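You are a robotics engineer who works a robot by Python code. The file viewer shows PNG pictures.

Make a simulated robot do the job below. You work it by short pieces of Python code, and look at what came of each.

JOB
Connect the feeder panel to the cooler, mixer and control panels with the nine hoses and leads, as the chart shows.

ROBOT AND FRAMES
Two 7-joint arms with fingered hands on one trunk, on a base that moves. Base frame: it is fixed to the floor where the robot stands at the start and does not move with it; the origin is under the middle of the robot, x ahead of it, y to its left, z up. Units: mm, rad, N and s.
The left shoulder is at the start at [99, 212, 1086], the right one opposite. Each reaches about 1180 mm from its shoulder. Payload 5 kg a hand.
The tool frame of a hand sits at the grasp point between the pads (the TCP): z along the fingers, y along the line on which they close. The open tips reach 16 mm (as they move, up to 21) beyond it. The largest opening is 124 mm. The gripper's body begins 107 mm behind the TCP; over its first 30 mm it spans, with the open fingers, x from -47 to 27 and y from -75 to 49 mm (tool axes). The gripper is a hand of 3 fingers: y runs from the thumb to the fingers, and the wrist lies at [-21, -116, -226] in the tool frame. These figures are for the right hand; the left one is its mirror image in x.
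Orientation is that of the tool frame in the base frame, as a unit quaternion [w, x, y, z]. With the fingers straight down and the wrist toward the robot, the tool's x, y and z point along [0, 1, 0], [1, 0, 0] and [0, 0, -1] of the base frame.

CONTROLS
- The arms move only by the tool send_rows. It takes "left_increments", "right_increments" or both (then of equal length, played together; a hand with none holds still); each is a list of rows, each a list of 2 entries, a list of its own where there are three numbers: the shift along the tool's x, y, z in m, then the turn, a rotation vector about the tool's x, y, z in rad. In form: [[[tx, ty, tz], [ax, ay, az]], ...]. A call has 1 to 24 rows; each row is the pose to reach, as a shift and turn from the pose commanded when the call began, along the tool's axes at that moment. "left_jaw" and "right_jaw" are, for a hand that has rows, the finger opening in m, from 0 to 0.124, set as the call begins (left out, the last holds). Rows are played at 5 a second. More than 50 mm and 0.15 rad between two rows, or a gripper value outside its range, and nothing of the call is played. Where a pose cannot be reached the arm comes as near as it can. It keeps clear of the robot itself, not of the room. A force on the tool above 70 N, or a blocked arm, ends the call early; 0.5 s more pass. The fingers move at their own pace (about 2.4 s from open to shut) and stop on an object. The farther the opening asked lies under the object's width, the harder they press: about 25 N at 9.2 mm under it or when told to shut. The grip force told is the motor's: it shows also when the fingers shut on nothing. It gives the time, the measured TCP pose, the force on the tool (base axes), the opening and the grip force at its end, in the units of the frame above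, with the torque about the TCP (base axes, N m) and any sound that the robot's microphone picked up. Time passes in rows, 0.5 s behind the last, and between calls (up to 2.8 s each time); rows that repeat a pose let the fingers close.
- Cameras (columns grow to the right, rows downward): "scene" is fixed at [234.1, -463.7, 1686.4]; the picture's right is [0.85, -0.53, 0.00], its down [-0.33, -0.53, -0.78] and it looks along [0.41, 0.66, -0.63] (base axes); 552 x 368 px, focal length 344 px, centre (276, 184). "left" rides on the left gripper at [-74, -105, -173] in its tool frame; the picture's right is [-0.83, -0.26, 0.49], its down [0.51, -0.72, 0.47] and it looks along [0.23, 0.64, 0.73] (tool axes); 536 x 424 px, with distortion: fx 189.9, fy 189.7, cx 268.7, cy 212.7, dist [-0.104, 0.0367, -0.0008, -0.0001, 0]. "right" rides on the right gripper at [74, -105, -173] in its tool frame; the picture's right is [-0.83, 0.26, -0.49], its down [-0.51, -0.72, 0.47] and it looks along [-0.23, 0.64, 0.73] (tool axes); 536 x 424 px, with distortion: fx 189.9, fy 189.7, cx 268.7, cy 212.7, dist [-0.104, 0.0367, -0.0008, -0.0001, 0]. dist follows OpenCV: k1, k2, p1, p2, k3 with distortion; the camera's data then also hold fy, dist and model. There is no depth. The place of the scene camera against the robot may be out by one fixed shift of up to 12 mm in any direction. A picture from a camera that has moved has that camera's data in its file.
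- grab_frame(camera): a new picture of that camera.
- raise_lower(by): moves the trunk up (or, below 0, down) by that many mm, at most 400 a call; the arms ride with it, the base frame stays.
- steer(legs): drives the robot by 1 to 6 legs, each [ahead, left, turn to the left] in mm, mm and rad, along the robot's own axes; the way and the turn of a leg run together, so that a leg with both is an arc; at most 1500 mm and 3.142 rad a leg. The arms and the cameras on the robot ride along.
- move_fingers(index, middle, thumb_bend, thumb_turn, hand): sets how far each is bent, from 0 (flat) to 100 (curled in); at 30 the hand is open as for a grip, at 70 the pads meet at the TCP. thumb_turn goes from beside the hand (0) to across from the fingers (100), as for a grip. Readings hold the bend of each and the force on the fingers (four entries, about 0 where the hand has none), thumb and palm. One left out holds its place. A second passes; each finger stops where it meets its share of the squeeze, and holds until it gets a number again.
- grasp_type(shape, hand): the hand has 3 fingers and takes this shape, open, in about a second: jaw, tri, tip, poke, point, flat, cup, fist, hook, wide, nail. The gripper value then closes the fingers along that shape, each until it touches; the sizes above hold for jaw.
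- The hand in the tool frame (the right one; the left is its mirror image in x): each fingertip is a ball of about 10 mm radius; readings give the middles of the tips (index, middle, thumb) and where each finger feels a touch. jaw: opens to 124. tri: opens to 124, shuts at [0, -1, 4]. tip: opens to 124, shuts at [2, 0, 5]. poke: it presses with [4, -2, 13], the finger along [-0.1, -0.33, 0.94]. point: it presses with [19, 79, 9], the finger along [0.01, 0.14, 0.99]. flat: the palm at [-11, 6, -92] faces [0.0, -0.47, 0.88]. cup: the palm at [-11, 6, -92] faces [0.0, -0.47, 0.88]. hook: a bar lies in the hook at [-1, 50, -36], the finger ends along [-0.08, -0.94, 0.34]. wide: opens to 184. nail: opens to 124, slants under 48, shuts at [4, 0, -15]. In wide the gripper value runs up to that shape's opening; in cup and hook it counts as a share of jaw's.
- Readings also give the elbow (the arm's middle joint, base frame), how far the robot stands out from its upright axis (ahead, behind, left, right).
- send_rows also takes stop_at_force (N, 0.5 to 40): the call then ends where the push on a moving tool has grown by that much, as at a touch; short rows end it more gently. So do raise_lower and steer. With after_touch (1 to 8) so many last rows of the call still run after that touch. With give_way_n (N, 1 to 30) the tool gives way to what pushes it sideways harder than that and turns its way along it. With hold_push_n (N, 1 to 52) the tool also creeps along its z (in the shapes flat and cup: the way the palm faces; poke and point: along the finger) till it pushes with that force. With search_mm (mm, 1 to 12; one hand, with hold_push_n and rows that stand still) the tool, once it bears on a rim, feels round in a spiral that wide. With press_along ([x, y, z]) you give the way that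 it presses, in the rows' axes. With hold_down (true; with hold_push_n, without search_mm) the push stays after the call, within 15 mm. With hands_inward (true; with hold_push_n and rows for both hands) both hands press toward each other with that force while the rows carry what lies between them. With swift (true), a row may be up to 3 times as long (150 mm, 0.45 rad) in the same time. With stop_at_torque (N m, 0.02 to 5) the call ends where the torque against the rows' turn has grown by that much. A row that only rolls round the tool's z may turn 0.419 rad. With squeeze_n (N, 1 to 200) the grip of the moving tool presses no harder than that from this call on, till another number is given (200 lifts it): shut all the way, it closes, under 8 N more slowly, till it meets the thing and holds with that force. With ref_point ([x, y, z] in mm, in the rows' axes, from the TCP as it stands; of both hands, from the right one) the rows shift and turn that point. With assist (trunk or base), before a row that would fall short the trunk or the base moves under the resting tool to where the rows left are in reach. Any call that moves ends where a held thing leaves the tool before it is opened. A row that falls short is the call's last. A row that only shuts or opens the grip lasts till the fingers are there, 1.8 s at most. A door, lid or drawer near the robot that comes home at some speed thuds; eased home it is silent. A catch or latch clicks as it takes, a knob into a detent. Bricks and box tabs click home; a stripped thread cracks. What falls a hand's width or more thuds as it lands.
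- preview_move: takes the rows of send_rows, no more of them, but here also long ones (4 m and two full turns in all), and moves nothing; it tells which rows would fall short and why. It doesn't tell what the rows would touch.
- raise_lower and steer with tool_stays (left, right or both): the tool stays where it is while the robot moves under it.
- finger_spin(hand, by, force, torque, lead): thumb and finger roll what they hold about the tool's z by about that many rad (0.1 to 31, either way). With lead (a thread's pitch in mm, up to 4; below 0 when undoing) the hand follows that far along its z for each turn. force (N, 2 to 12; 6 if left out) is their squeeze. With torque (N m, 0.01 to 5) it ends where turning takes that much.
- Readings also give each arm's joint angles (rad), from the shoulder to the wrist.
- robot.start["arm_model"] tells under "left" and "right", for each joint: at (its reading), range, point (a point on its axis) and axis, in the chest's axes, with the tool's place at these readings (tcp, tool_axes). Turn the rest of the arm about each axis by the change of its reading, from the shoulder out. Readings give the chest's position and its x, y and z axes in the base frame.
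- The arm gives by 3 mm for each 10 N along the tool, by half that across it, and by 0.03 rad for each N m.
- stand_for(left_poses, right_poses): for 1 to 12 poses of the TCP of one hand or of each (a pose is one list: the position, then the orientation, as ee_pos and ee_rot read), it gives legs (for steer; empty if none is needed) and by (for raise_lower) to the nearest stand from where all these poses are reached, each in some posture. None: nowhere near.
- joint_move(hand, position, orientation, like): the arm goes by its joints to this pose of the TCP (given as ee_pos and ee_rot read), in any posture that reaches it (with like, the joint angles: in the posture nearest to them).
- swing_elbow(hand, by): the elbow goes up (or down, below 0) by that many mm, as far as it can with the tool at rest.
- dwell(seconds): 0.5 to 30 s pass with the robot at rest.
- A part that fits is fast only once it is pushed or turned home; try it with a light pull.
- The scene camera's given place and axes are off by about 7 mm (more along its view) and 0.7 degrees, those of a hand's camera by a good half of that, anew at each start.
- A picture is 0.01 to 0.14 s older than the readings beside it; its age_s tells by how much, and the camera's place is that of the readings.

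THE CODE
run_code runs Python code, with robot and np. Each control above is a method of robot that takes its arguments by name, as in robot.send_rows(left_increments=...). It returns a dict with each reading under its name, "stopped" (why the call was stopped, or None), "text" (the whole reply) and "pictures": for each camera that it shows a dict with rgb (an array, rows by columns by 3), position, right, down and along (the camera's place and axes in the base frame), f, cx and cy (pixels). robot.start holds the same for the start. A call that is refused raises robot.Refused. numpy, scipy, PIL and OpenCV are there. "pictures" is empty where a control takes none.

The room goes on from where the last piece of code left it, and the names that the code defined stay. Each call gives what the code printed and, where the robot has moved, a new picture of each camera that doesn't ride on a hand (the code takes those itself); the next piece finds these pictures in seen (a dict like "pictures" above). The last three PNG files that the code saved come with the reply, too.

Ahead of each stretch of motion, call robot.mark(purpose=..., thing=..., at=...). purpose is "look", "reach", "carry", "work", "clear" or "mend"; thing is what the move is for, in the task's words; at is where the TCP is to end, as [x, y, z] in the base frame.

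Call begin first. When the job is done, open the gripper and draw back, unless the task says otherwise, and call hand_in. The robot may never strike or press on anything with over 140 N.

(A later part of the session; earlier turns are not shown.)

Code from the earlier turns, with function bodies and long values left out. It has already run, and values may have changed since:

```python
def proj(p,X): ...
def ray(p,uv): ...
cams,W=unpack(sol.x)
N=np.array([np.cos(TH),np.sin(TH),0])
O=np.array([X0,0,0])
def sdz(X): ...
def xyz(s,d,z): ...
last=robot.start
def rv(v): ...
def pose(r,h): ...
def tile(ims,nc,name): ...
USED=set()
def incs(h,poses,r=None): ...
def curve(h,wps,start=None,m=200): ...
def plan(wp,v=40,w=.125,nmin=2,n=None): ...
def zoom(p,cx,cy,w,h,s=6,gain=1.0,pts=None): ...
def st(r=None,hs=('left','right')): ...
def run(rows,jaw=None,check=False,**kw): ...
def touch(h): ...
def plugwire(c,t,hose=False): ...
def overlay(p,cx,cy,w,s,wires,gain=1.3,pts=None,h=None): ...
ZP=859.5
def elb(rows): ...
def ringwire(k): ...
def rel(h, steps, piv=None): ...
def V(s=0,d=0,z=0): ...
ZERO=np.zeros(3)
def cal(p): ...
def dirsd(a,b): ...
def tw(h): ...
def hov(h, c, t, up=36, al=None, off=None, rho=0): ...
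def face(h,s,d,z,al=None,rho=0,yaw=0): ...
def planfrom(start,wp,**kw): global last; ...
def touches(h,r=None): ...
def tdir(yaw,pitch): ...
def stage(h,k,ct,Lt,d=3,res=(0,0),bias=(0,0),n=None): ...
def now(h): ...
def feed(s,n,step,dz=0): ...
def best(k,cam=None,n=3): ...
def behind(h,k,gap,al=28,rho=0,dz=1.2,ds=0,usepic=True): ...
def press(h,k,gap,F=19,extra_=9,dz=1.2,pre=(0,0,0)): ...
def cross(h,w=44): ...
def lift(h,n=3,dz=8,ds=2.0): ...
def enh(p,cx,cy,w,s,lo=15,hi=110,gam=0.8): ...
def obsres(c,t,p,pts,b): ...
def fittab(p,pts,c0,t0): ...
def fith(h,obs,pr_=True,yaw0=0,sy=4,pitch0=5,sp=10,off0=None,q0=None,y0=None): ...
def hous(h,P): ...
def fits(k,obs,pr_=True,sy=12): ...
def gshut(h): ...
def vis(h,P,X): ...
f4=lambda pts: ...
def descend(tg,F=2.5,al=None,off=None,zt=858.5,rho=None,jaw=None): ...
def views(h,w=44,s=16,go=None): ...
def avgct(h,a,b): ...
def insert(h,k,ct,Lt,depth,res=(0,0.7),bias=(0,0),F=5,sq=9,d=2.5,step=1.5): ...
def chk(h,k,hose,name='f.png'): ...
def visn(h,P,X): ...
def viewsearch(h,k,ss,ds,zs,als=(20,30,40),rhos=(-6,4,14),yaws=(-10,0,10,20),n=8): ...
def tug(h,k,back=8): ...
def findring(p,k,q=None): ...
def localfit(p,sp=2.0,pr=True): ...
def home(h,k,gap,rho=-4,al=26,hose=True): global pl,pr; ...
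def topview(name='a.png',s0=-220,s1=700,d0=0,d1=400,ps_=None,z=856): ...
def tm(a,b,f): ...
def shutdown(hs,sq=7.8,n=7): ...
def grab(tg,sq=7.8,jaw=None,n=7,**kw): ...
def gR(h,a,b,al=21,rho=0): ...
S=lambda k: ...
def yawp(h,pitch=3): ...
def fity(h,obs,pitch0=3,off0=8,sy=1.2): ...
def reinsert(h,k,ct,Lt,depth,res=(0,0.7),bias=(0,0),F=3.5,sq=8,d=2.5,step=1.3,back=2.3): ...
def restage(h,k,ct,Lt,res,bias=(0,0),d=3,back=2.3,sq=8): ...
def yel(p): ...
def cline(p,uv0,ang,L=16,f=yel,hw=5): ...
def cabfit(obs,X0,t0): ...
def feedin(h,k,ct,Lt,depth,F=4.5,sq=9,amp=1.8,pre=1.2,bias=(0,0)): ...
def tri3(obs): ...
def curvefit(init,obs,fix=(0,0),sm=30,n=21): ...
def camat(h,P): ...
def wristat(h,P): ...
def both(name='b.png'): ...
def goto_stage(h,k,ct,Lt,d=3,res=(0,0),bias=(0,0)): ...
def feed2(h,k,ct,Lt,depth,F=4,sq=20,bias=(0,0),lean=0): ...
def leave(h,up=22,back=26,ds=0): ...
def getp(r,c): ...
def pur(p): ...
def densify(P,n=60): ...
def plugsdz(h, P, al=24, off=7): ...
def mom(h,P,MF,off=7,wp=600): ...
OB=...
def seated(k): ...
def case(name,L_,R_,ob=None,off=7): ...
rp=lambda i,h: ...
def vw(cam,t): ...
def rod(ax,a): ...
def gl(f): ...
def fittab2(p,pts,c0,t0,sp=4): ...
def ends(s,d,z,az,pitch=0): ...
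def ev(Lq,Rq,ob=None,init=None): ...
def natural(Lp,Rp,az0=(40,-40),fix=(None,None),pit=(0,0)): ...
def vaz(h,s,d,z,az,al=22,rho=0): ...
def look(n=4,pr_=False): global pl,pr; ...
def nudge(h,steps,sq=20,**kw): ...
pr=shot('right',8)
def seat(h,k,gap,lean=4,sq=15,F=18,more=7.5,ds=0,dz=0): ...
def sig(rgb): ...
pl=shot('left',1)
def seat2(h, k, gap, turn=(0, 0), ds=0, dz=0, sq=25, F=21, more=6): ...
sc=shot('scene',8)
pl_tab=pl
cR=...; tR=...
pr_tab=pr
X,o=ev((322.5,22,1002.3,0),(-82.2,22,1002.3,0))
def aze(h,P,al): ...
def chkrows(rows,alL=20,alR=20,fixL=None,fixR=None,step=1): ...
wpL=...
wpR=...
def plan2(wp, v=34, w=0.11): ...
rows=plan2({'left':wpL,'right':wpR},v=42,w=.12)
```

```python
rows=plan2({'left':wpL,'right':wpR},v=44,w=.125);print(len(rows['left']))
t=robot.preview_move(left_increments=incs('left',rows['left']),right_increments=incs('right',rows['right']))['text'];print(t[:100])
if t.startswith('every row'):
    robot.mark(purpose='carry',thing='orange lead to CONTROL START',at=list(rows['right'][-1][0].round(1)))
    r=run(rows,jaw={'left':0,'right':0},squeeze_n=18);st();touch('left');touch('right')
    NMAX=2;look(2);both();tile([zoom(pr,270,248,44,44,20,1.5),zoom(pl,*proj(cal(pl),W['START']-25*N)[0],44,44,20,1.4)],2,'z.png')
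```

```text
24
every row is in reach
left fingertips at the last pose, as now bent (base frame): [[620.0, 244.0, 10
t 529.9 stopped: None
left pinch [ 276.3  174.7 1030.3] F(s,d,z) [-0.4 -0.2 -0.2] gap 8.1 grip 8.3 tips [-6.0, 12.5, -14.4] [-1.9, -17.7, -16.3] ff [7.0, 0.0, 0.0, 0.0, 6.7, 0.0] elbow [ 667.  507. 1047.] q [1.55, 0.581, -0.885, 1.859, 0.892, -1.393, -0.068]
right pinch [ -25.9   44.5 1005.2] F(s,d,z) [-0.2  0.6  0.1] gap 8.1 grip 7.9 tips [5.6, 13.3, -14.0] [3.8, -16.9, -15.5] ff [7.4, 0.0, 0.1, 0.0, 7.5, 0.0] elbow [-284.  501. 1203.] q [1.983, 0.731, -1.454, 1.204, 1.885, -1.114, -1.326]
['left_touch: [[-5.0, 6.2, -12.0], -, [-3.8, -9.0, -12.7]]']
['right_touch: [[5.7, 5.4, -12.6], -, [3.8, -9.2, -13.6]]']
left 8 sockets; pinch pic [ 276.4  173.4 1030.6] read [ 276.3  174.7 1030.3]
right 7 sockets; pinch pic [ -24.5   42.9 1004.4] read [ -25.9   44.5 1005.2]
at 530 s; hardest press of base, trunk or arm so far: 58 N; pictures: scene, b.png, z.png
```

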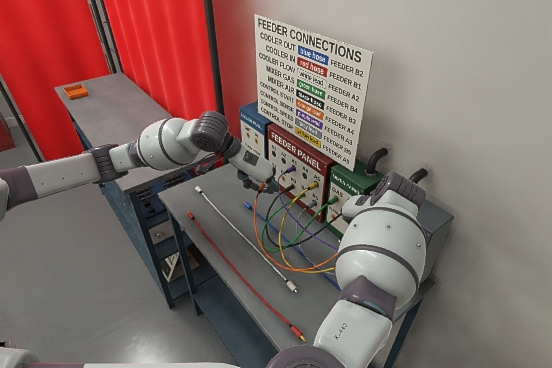

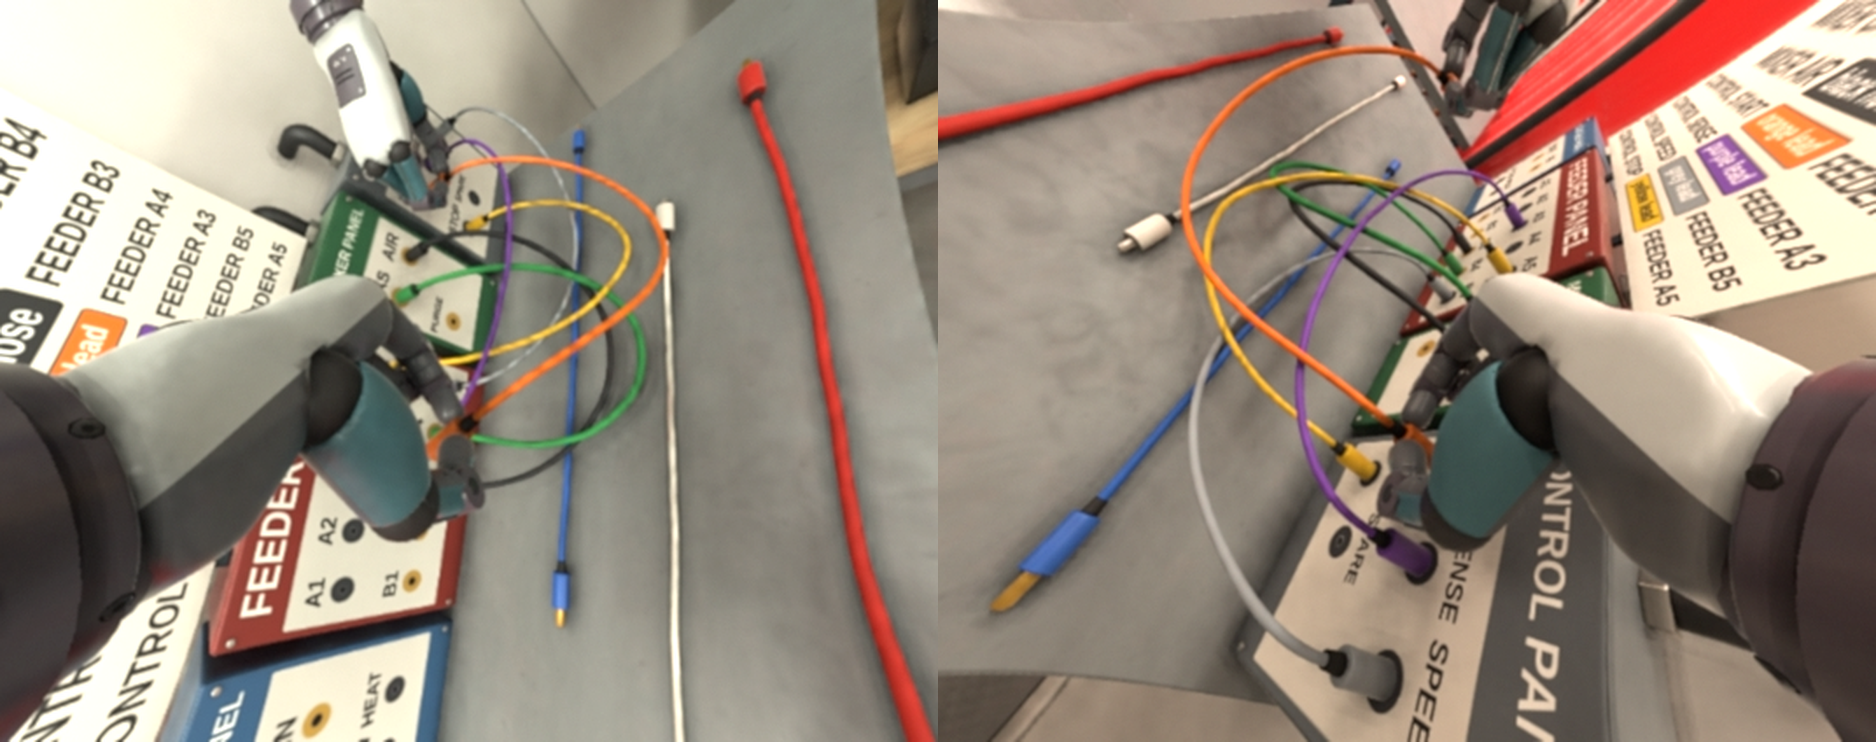

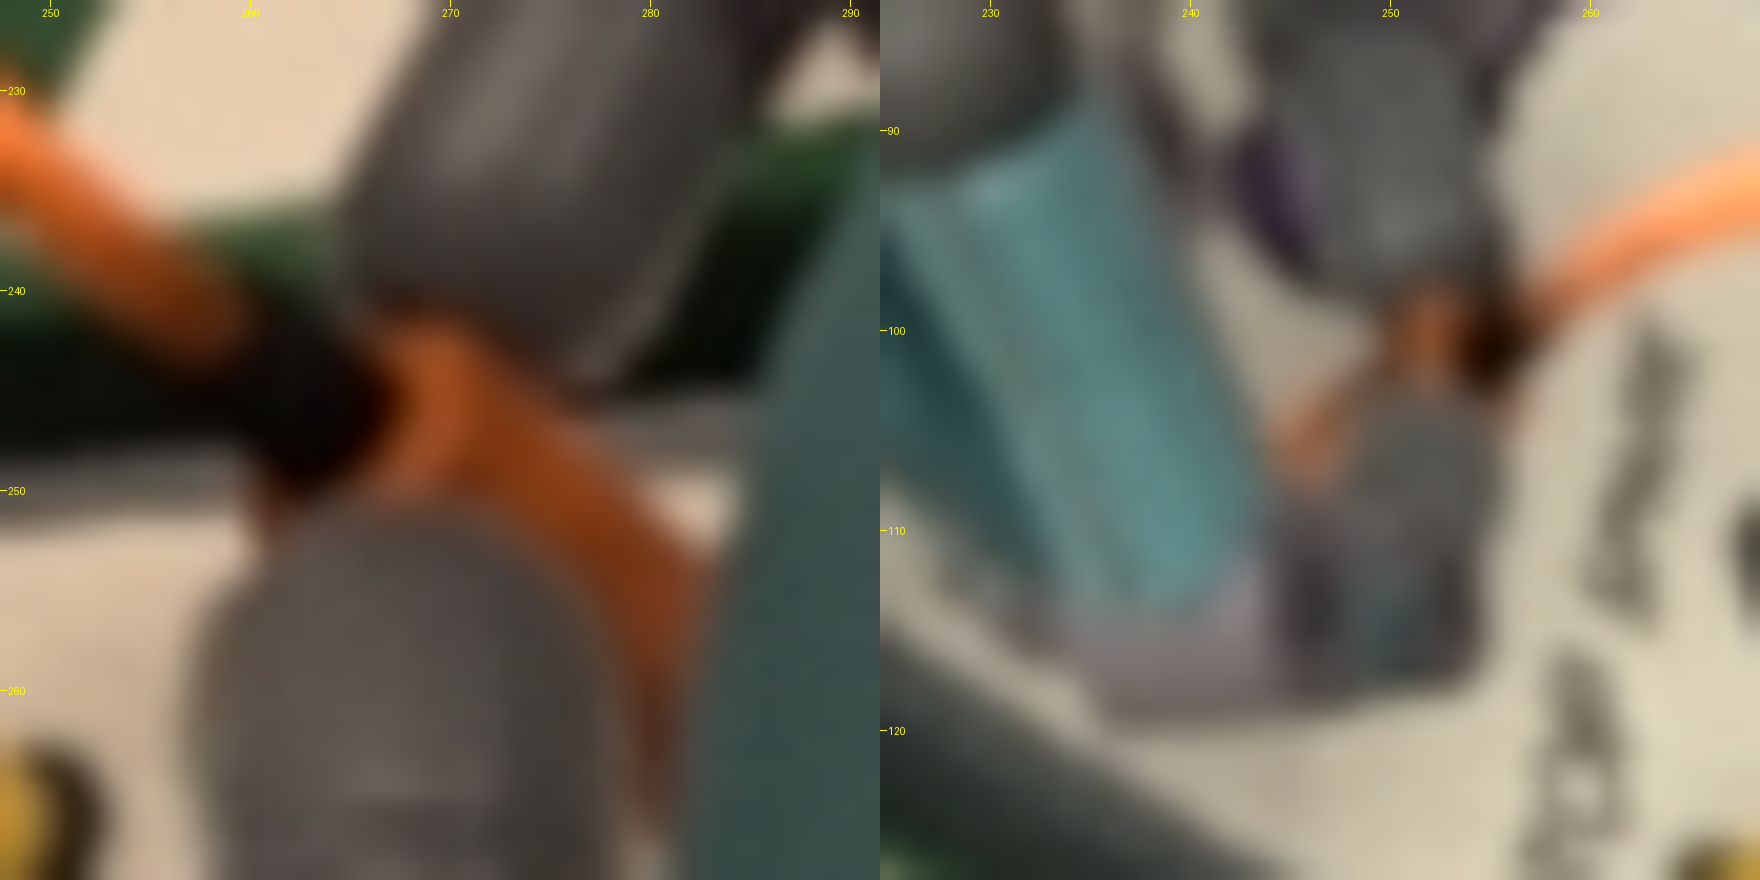

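```python
pR=[('edge',(277,247.1)),('edge',(282,252)),('R',(268.75,240.5)),('R',(259.75,250.5)),('R',(260.5,252.5)),('F',(280,267.75)),(-25,(258.1,241.6))]
pL=[(-25,(257.75,99)),('R',(252.5,97.25)),('R',(257,104)),('edge',(247,102.75)),('edge',(244.6,105))]
ct1=fity('right',[(pr,pR)],0,9)
ct=fity('right',[(pr,pR),(pl,pL)],0,9)
tile([overlay(pr,270,250,44,14,plugwire(*ct)+ringwire('START'),1.6),overlay(pl,247,106,44,14,plugwire(*ct)+ringwire('START'),1.5),zoom(pr_tab,270,250,44,44,14,1.6)],3,'z.png')
```

```text
yaw prior 2.2
right pitch,yaw,off,dy,dz [ 0.85  0.86  9.76 -0.23 -1.46] bias [-0.    0.07] cost 3.3 
  tip(27) [ -24.26    6.07 1001.96] +- [0.67 0.77 1.29] dir(s,z) deg [1.46 0.82] tool c,t [-3.53 -1.99 -8.68] [-0.94  0.01  0.33]
yaw prior 2.2
right pitch,yaw,off,dy,dz [ 0.68  0.9   9.35 -0.47 -1.19] bias [ 0.08  0.11  0.3  -0.27] cost 5.9 
  tip(27) [ -24.46    6.49 1002.14] +- [0.61 0.62 0.94] dir(s,z) deg [1.49 0.65] tool c,t [-3.22 -2.23 -9.05] [-0.94  0.02  0.33]
at 530 s; hardest press of base, trunk or arm so far: 58 N; pictures: z.png
```

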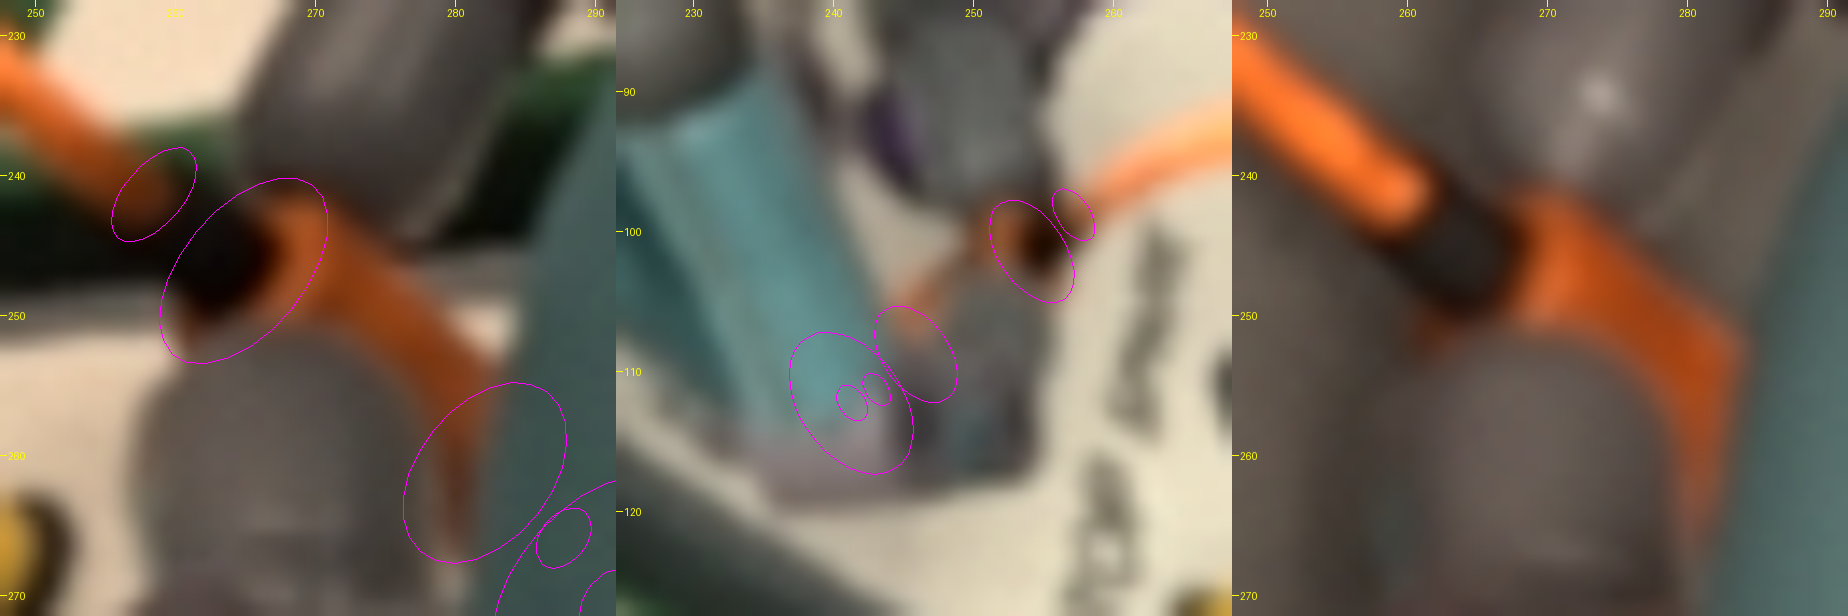

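```python
NMAX=3
goto_stage('right','START',ct,26,3.5,res=(0.5,0.5));touch('right')
r=feed2('right','START',now('right'),26,6.5,F=4,sq=18);touch('left')
def ws_(k,Lt=26,deps=(0,4)): return [plugwire(W[k]-N*(Lt-dep),N)[1] for dep in deps]+ringwire(k)
tile([overlay(pr,270,250,44,14,plugwire(*now('right'))+ringwire('START'),1.6),overlay(pr,270,250,44,14,ws_('START'),1.6),overlay(pl,247,106,44,14,ws_('START'),1.5)],3,'z.png')
```

```text
right shift [-1.7 -4.   0.2] turn 1.0
t 530.5 stopped: None
right pinch [ -25.8   40.  1005.5] F(s,d,z) [ 0.9 -0.1  0.6] gap 8.1 grip 8.5 tips [5.6, 13.3, -14.0] [3.8, -16.9, -15.5] ff [7.4, 0.0, 0.1, 0.0, 7.3, 0.0] elbow [-285.  498. 1206.] q [1.984, 0.726, -1.454, 1.194, 1.878, -1.108, -1.314]
left 8 sockets; pinch pic [ 276.6  173.1 1030.2] read [ 276.3  174.4 1030. ]
right 7 sockets; pinch pic [ -25.6   38.7 1004.8] read [ -25.8   40.  1005.5]
tip [ -26.3    3.3 1002.5] socket [ -26.2    0.  1002.3] [0.4 0.6]
['right_touch: [[5.1, 5.6, -12.3], -, [3.9, -8.7, -13.2]]']
tip [ -26.3    3.3 1002.5] shift [ 0.   0.  -0.1]
housing [ -74.   24. 1182.]
>> stopped in row 7 (right hand): the force on the tool changed by as much as was asked; the commanded pose now lies on the row's line, as far along as the tool got
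t 532.4 stopped: stopped in row 7 (right hand): the force on the tool changed by as much as was asked; the commanded pose now lies on the row's line, as far along as the tool got
right pinch [ -24.2   32.6 1005.3] F(s,d,z) [-1.2 -0.5  0.5] gap 7.2 grip 16.2 tips [5.6, 13.3, -14.0] [3.6, -16.4, -16.3] ff [13.8, 0.1, 0.1, 0.0, 14.3, 0.0] elbow [-279.  496. 1204.] q [1.981, 0.709, -1.447, 1.164, 1.878, -1.115, -1.328]
['right_touch: [[3.1, 5.9, -10.0], -, [1.5, -8.5, -10.3]]']
[[-17.3, 29.4, 1000.2], [-31.5, 28.1, 1002.6]]
left 8 sockets; pinch pic [ 276.4  173.1 1030.2] read [ 276.2  174.4 1030. ]
right 5 sockets; pinch pic [ -25.    31.5 1004.6] read [ -24.2   32.6 1005.3]
tip if unslipped [ -25.9   -3.9 1002. ]
['left_touch: [[-5.7, 5.7, -12.5], -, [-4.0, -9.2, -13.2]]']
at 532 s; hardest press of base, trunk or arm so far: 58 N; pictures: scene, z.png
```

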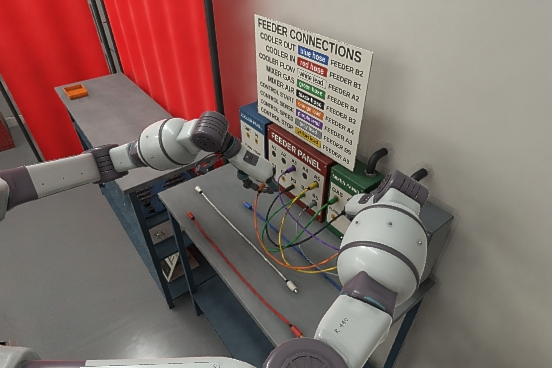

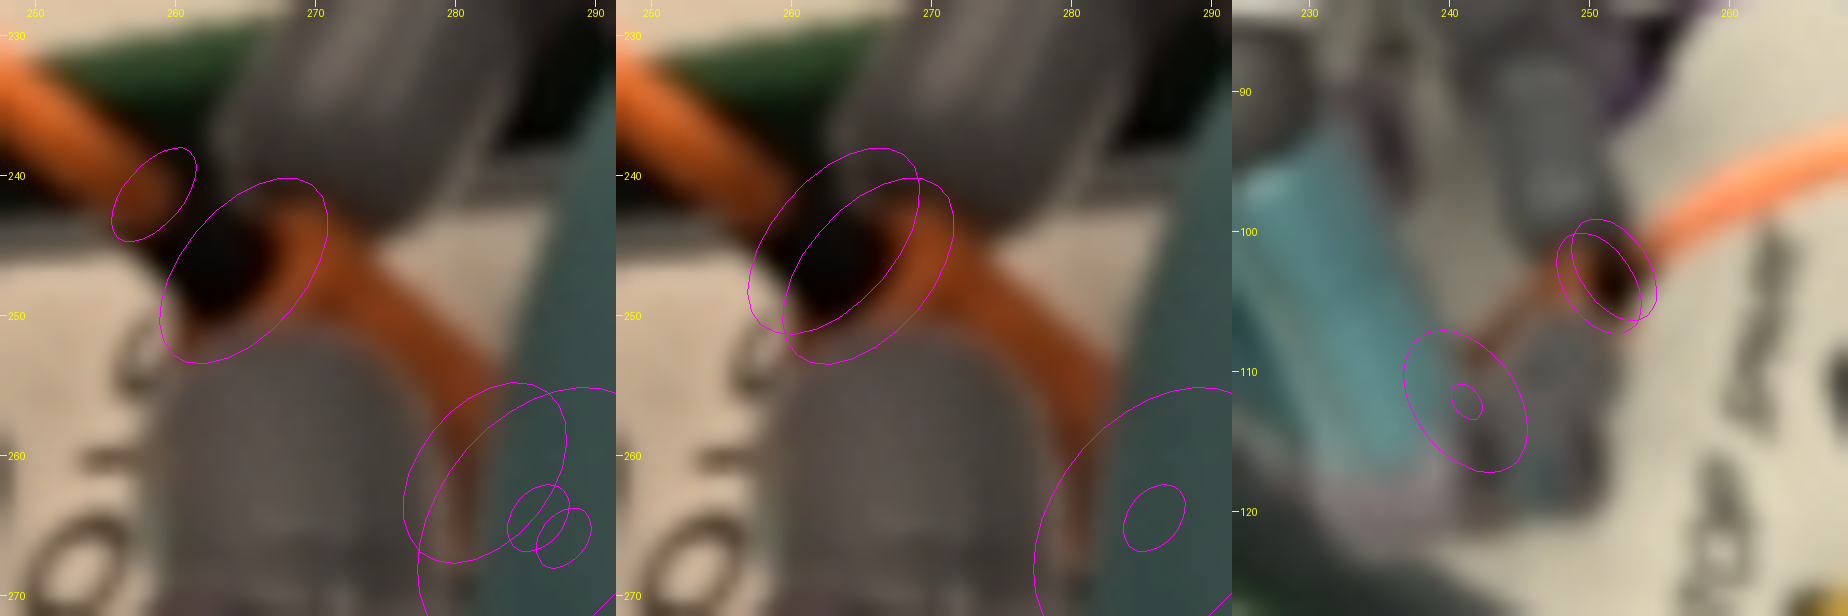

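```python
ok=seat('right','START',7,lean=2.5,sq=25,F=20,more=6.5,ds=-.6);print(ok)
if ok: tug('right','START');touch('right');touch('left')
look(3)
tile([overlay(pr,270,250,44,14,ws_('START',deps=(4,11)),1.6),overlay(pl,247,106,44,14,ws_('START',deps=(4,11)),1.5),zoom(pl,257,248,44,44,14,1.4)],3,'z.png')
```

```text
>> heard: snap
t 534.5 stopped: None
right pinch [ -25.6   24.4 1005.6] F(s,d,z) [-0.2 13.9  0.4] gap 7.4 grip 24.7 tips [5.5, 12.5, -13.9] [4.2, -16.7, -16.7] ff [23.8, 0.1, 0.1, 0.1, 23.4, 0.0] elbow [-275.  493. 1198.] q [1.972, 0.702, -1.435, 1.15, 1.862, -1.091, -1.351]
['right_touch: [[2.8, 6.4, -9.2], -, [1.7, -8.5, -9.6]]']
[-0.1   0.04 -0.02] [[-17.8, 20.1, 999.8], [-32.5, 19.4, 1002.2]]
True
t 535.2 stopped: None
right pinch [ -28.    24.6 1005.7] F(s,d,z) [ 0.9 -0.6  1.6] gap 7.3 grip 25.1 tips [6.0, 12.6, -13.5] [3.0, -17.3, -16.7] ff [22.8, 0.1, 0.0, 0.0, 21.1, 0.0] elbow [-278.  497. 1199.] q [1.97, 0.712, -1.433, 1.168, 1.857, -1.087, -1.34]
['right_touch: [[2.4, 5.9, -9.0], -, [1.7, -9.2, -10.4]]']
['left_touch: [[-5.3, 6.3, -13.2], -, [-3.3, -9.0, -12.5]]']
left 8 sockets; pinch pic [ 277.1  173.1 1029.8] read [ 276.6  173.7 1030.3]
right 5 sockets; pinch pic [ -26.3   24.2 1004.7] read [ -28.    24.6 1005.7]
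at 535 s; hardest press of base, trunk or arm so far: 58 N; pictures: scene, z.png
```

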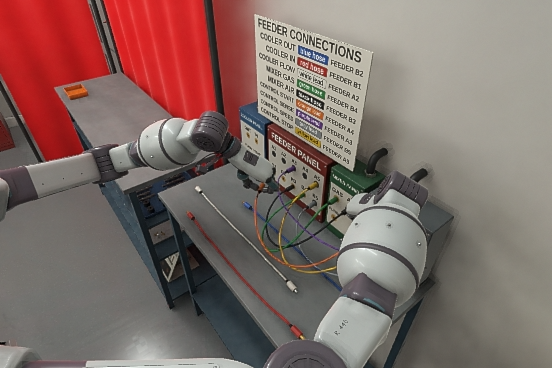

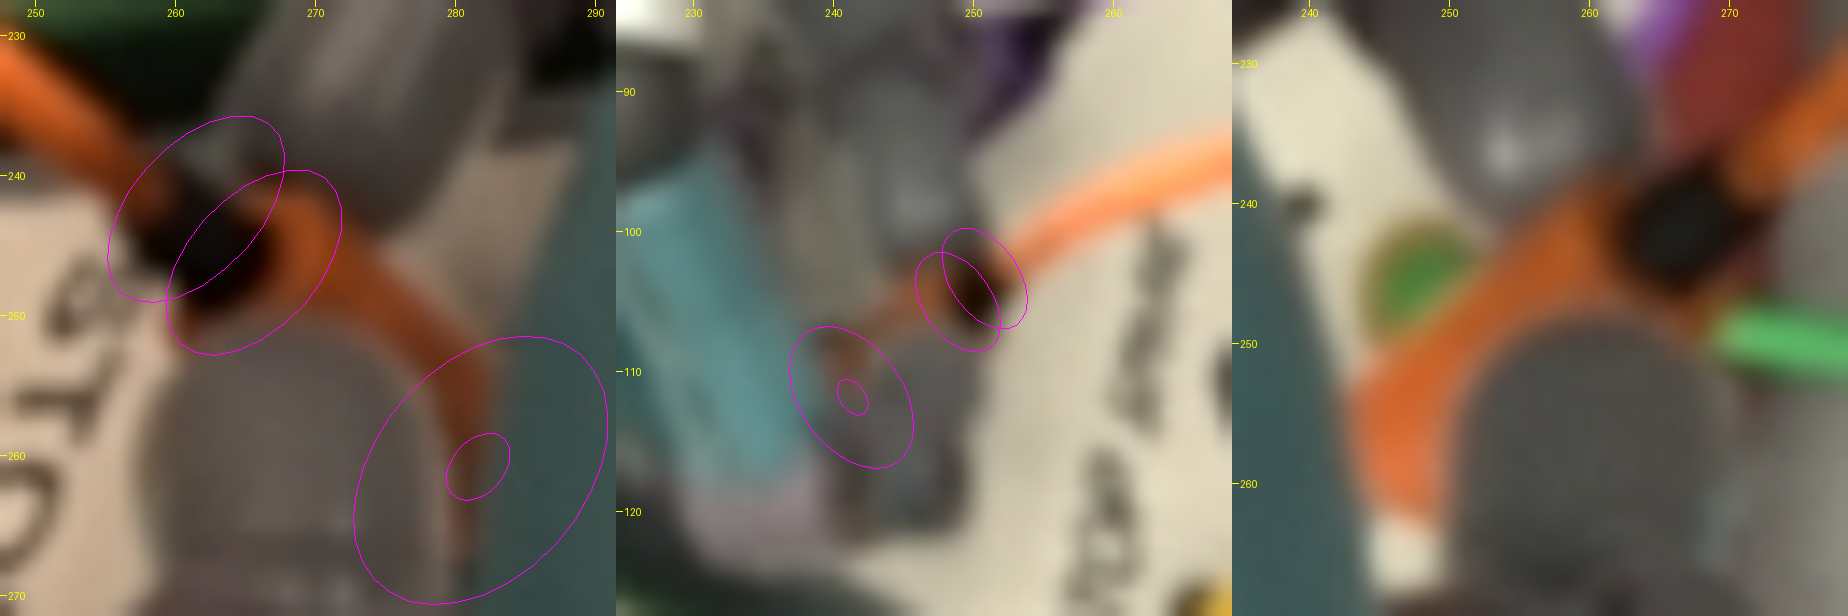

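```python
vL=vw('left',504.8)[0];vR=vw('right',520.0)[0];vL2=vw('left',520.0)[0];vL3=vw('left',511.6)[0]
def planeline(p,uvs):
    q=cal(p);d=ray(q,np.array(uvs,float));D=sdz(O+d);C=sdz(q['position']);return C,np.degrees(np.arctan2(D[:,0],-D[:,1]))
for p,uvs in ((sc,[(207.5,10),(214.5,10),(219.5,140),(226,140)]),(vR,[((1062-938)/1.75,20/1.75),((1158-938)/1.75,20/1.75),((1056-938)/1.75,140/1.75),((1120-938)/1.75,140/1.75)]),(vL2,[(760/1.75,20/1.75),(843/1.75,20/1.75),(768/1.75,90/1.75),(832/1.75,100/1.75)]),(vL,[(600/1.75,728/1.75),(900/1.75,612/1.75),(900/1.75,705/1.75)])):
    C,a=planeline(p,uvs);print(C.round(),a.round(1))
tile([zoom(sc,215,90,60,180,5,1.2),zoom(vR,100,60,180,120,5,1.6)],2,'z.png')
```

```text
[-394.  624. 1689.] [62.7 61.7 63.3 62.1]
[ 570.  227. 1010.] [43.2 36.8 43.  37. ]
[ 863.  263. 1014.] [-28.8 -34.7 -28.9 -34.6]
[692. 188. 949.] [10.7 10.4 17.8]
at 535 s; hardest press of base, trunk or arm so far: 58 N; pictures: z.png
```

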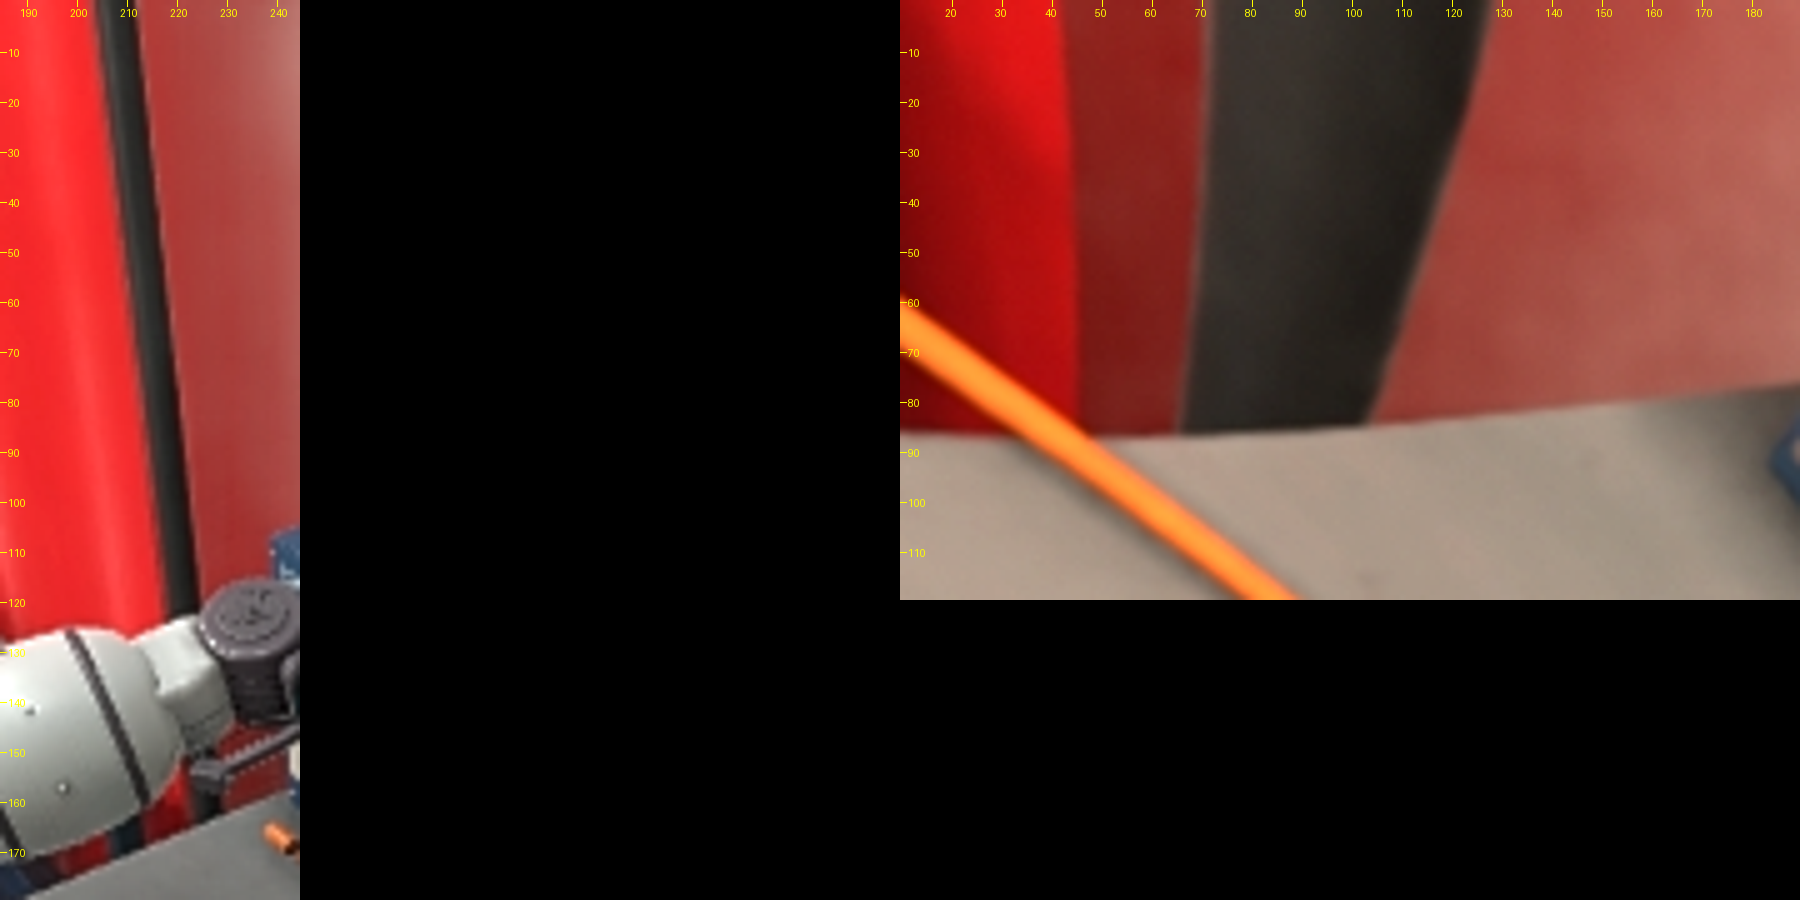

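```python
POST=np.array([726.,41.])
robot.mark(purpose='work',thing='check plug in START by a light pull',at=list((pose(last,'right')[0]-2*N).round(1)))
r=run({'right':rel('right',[(V(.3,1.2,0),ZERO),(V(.3,2.2,0),ZERO)])});st(hs=['right']);USED.add('START') if isinstance(USED,set) else USED.append('START')
lv=leave('right',up=24,back=24)
wpR=[vaz('right',-26,85,1062,-3,21,-3),vaz('right',-20,150,1080,-10,22,0)]
wpL=[vaz('left',266,130,1032,20,20,0),vaz('left',263,80,1022,8,20,-3),face('left',264.5,45,1005.5,20,-3,yaw=3)]
rr=planfrom({'right':lv[-1]},{'right':wpR},v=30,w=.12);rr=lv+rr['right'];rl=plan({'left':wpL},n=len(rr))['left']
rows={'left':rl,'right':rr};print(len(rr));elb(rows);chkrows({'left':rl},fixR=(-26.2,22,1002.3,0,0));print(hous('left',rl[-1]))
```

```text
t 535.9 stopped: None
right pinch [ -27.4   26.5 1005.3] F(s,d,z) [-0.2 -5.6  1.2] gap 6.6 grip 25.2 tips [6.0, 12.6, -13.5] [2.2, -16.3, -17.3] ff [20.7, 0.1, 0.0, 0.0, 20.7, 0.1] elbow [-280.  496. 1204.] q [1.97, 0.714, -1.433, 1.173, 1.855, -1.087, -1.337]
10
left 10 rows; elbow min z [ 669.  509. 1048.] end [ 591.  455. 1085.] margin 0.63
right 10 rows; elbow min z [-281.  497. 1202.] end [-373.  585. 1230.] margin 0.84
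0 [ 274.  170. 1027.   34.] [ -26.   22. 1002.    0.] chord 331 [-26.   8. -24.  -1.] low [ 48. 238. 951.]
1 [ 273.  162. 1028.   32.] [ -26.   22. 1002.    0.] chord 327 [-26.   8. -24.  -1.] low [ 50. 236. 951.]
2 [ 270.  149. 1028.   27.] [ -26.   22. 1002.    0.] chord 320 [-27.   9. -24.  -2.] low [ 53. 235. 951.]
3 [ 268.  136. 1028.   23.] [ -26.   22. 1002.    0.] chord 314 [-27.  10. -24.  -3.] low [ 58. 232. 951.]
4 [ 266.  122. 1028.   19.] [ -26.   22. 1002.    0.] chord 308 [-27.  11. -24.  -4.] low [ 62. 229. 951.]
5 [ 265.  107. 1026.   15.] [ -26.   22. 1002.    0.] chord 302 [-27.  12. -24.  -5.] low [ 68. 225. 950.]
6 [ 264.   88. 1021.   10.] [ -26.   22. 1002.    0.] chord 297 [-26.  13. -25.  -7.] low [ 74. 220. 948.]
7 [ 264.   66. 1014.    6.] [ -26.   22. 1002.    0.] chord 292 [-26.  13. -25.  -9.] low [101. 217. 945.]
8 [ 264.   52. 1007.    4.] [ -26.   22. 1002.    0.] chord 291 [-26.  14. -25. -11.] low [107. 210. 943.]
9 [ 264.   44. 1004.    3.] [ -26.   22. 1002.    0.] chord 290 [-25.  14. -25. -12.] low [109. 207. 941.]
[ 321.17   41.51 1178.62]
at 536 s; hardest press of base, trunk or arm so far: 58 N; pictures: scene
```

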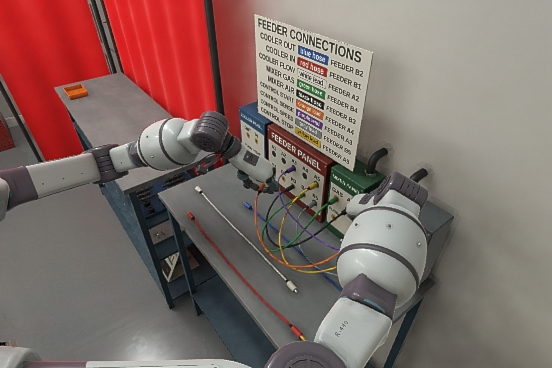

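```python
robot.mark(purpose='carry',thing='orange lead to FEEDER A4',at=list(rl[-1][0].round(1)))
r=run(rows,jaw={'right':23},check=True);st();touch('left')
NMAX=3;look(3);both();uv=proj(cal(pr),W['A4']-25*N)[0];print(uv)
tile([zoom(pl,257,248,44,44,20,1.4),zoom(pr,*np.clip(uv,22,400),44,44,20,1.6)],2,'z.png')
```

```text
t 539.2 stopped: None
left pinch [ 262.5   44.2 1007.9] F(s,d,z) [-0.5  0.1  0.2] gap 7.3 grip 7.9 tips [-6.0, 12.5, -14.4] [-2.9, -15.4, -16.0] ff [9.0, 0.0, 0.0, 0.1, 8.9, 0.0] elbow [ 593.  453. 1082.] q [1.677, 0.394, -0.883, 1.257, 1.312, -1.307, -0.998]
right pinch [ -16.3  150.1 1078.9] F(s,d,z) [ 1.  -0.5 -0.1] gap 24.6 grip 0.0 tips [5.4, 21.9, -14.7] [3.0, -21.6, -15.9] ff [0.0, 0.0, 0.0, 0.1, 0.1, 0.0] elbow [-372.  585. 1228.] q [2.04, 0.986, -1.431, 1.674, 1.77, -0.983, -0.881]
['left_touch: [[-5.1, 5.8, -11.4], -, [-3.3, -8.1, -11.1]]']
left 9 sockets; pinch pic [ 263.3   43.5 1007.7] read [ 262.5   44.2 1007.9]
right 4 sockets; pinch pic [ -16.   149.  1078.6] read [ -16.3  150.1 1078.9]
[294.19 167.31]
at 539 s; hardest press of base, trunk or arm so far: 58 N; pictures: scene, b.png, z.png
```

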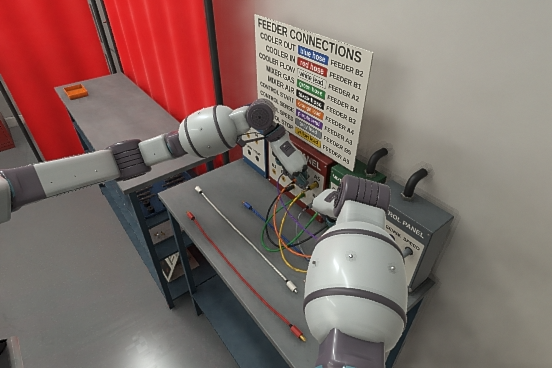

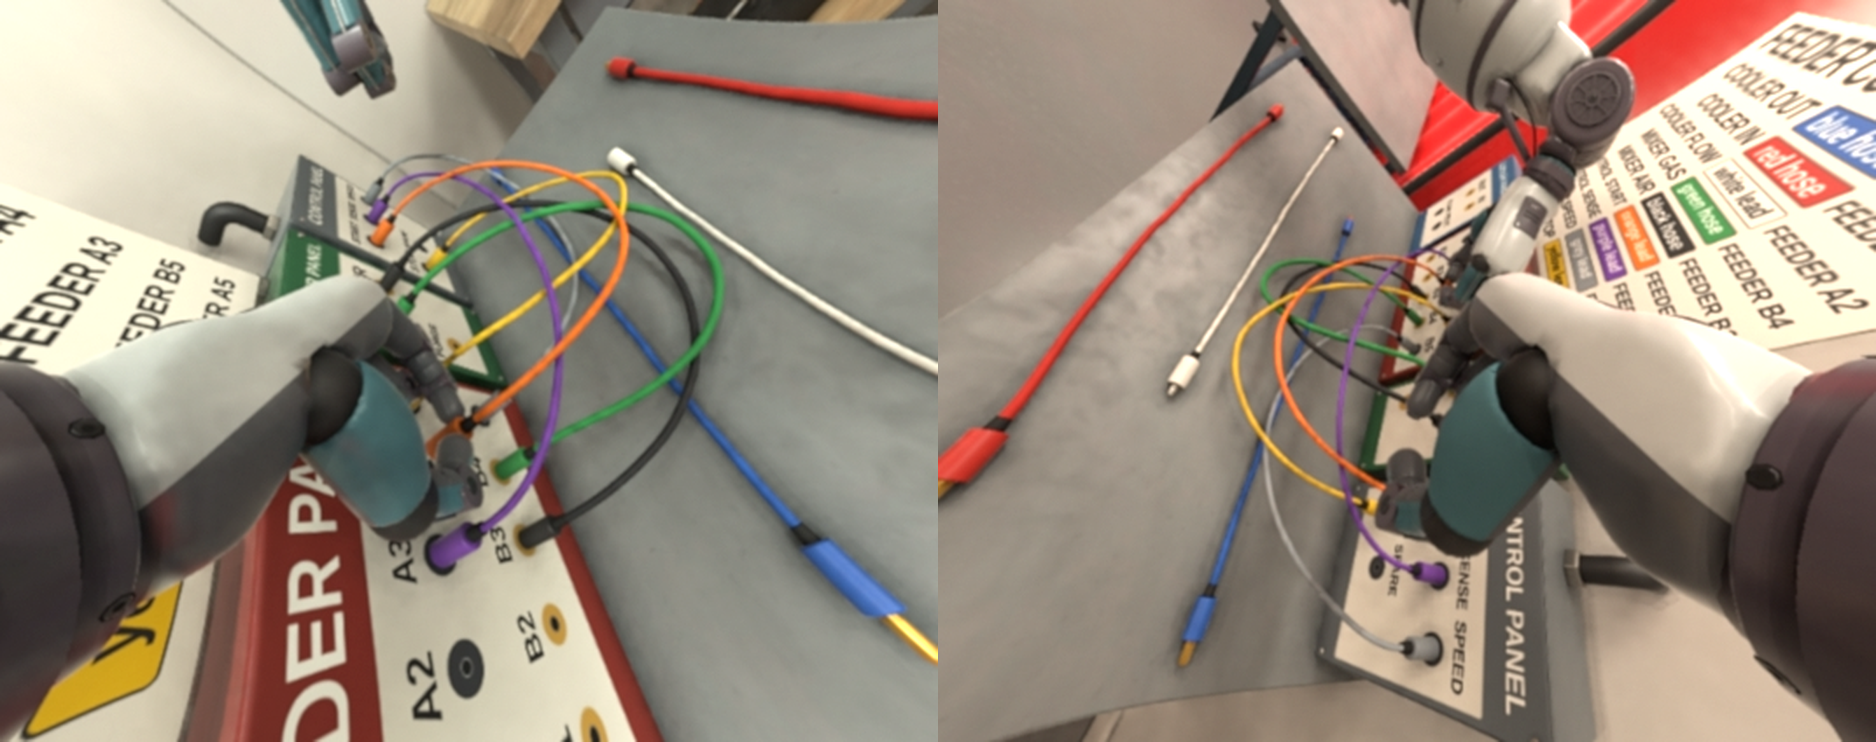

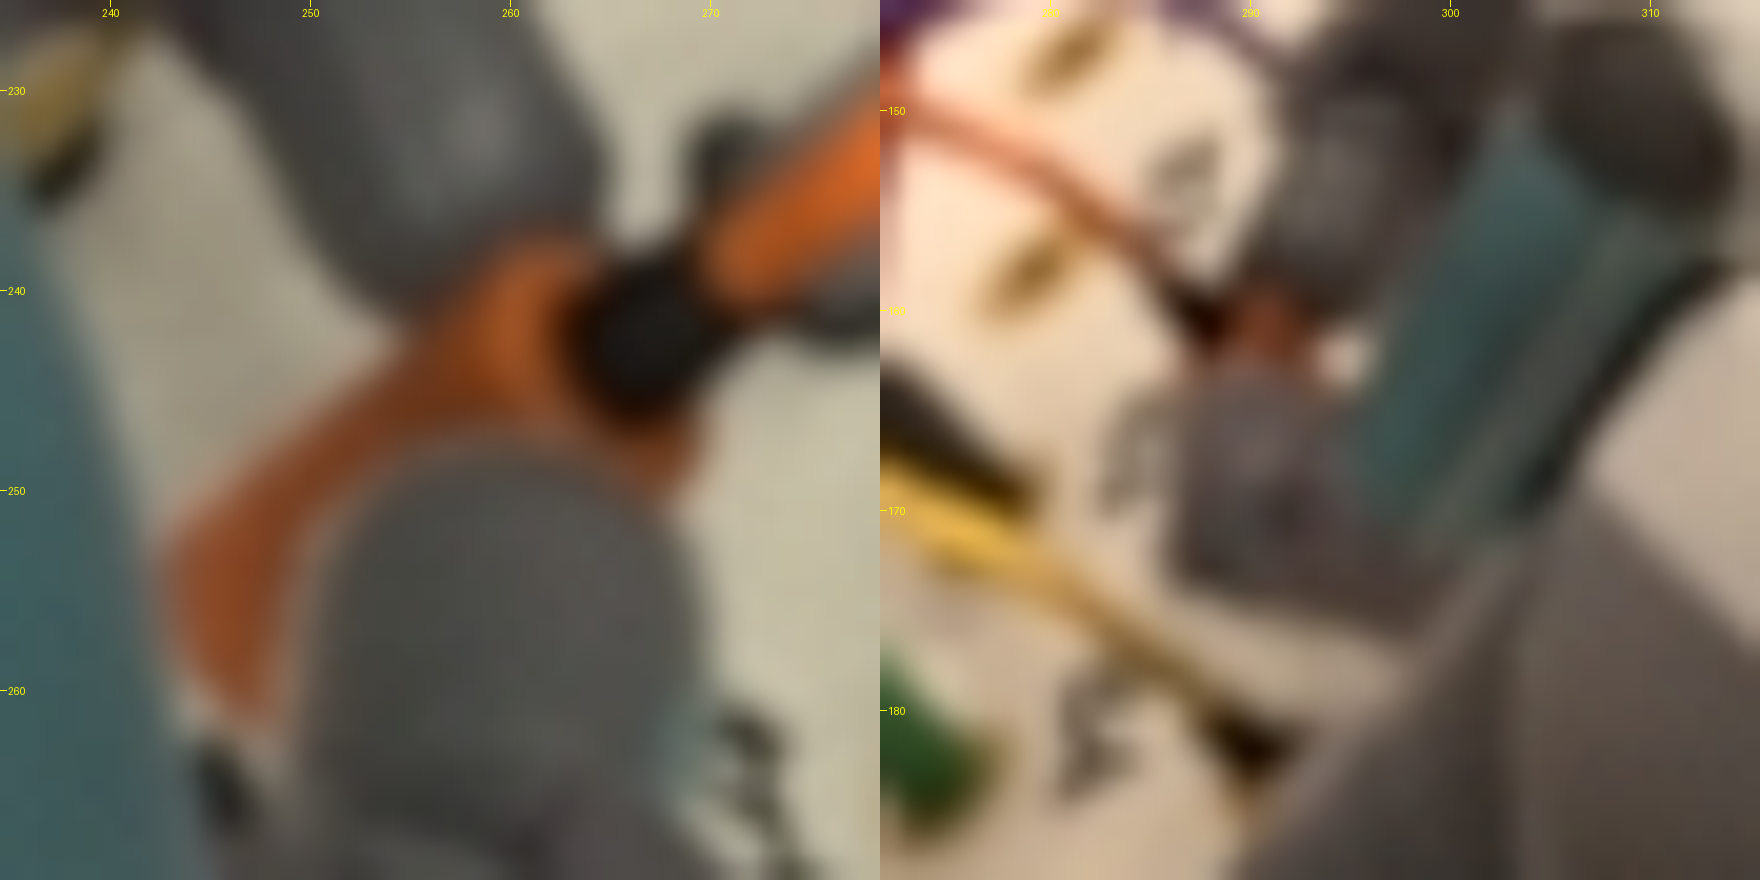

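```python
pA=[('edge',(253,244.1)),('edge',(246,249.4)),('F',(242.25,253)),('F',(243.25,258)),('F',(246.75,262.1)),('R',(261.75,237.1)),('R',(269.9,247.5)),('R',(268.25,250.75)),(-25,(271.4,238.6))]
pB=[('R',(290.9,158.65)),('R',(286.6,162.25)),(-25,(285.5,158.1)),('edge',(293.75,162.25))]
ct1=fity('left',[(pl,pA)],2,8)
ct=fity('left',[(pl,pA),(pr,pB)],2,8)
tile([overlay(pl,257,248,44,14,plugwire(*ct)+ringwire('A4'),1.5),overlay(pr,*uv,44,14,plugwire(*ct)+ringwire('A4'),1.5),zoom(pl_tab,257,248,44,44,14,1.4)],3,'z.png')
```

```text
yaw prior 5.0
left pitch,yaw,off,dy,dz [ 3.4   3.59  8.86 -0.2  -1.12] bias [-0.03  0.06] cost 3.5 
  tip(27) [ 262.9     7.42 1004.97] +- [0.68 0.82 0.87] dir(s,z) deg [-1.    3.36] tool c,t [ 2.64 -0.88 -8.04] [0.96 0.06 0.29]
yaw prior 5.0
left pitch,yaw,off,dy,dz [ 3.35  3.69  8.56 -0.36 -0.92] bias [-0.08  0.09 -0.17 -0.23] cost 5.3 
  tip(27) [ 262.99    7.74 1005.13] +- [0.64 0.67 0.82] dir(s,z) deg [-1.1  3.3] tool c,t [ 2.41 -1.05 -8.31] [0.96 0.06 0.29]
at 539 s; hardest press of base, trunk or arm so far: 58 N; pictures: z.png
```

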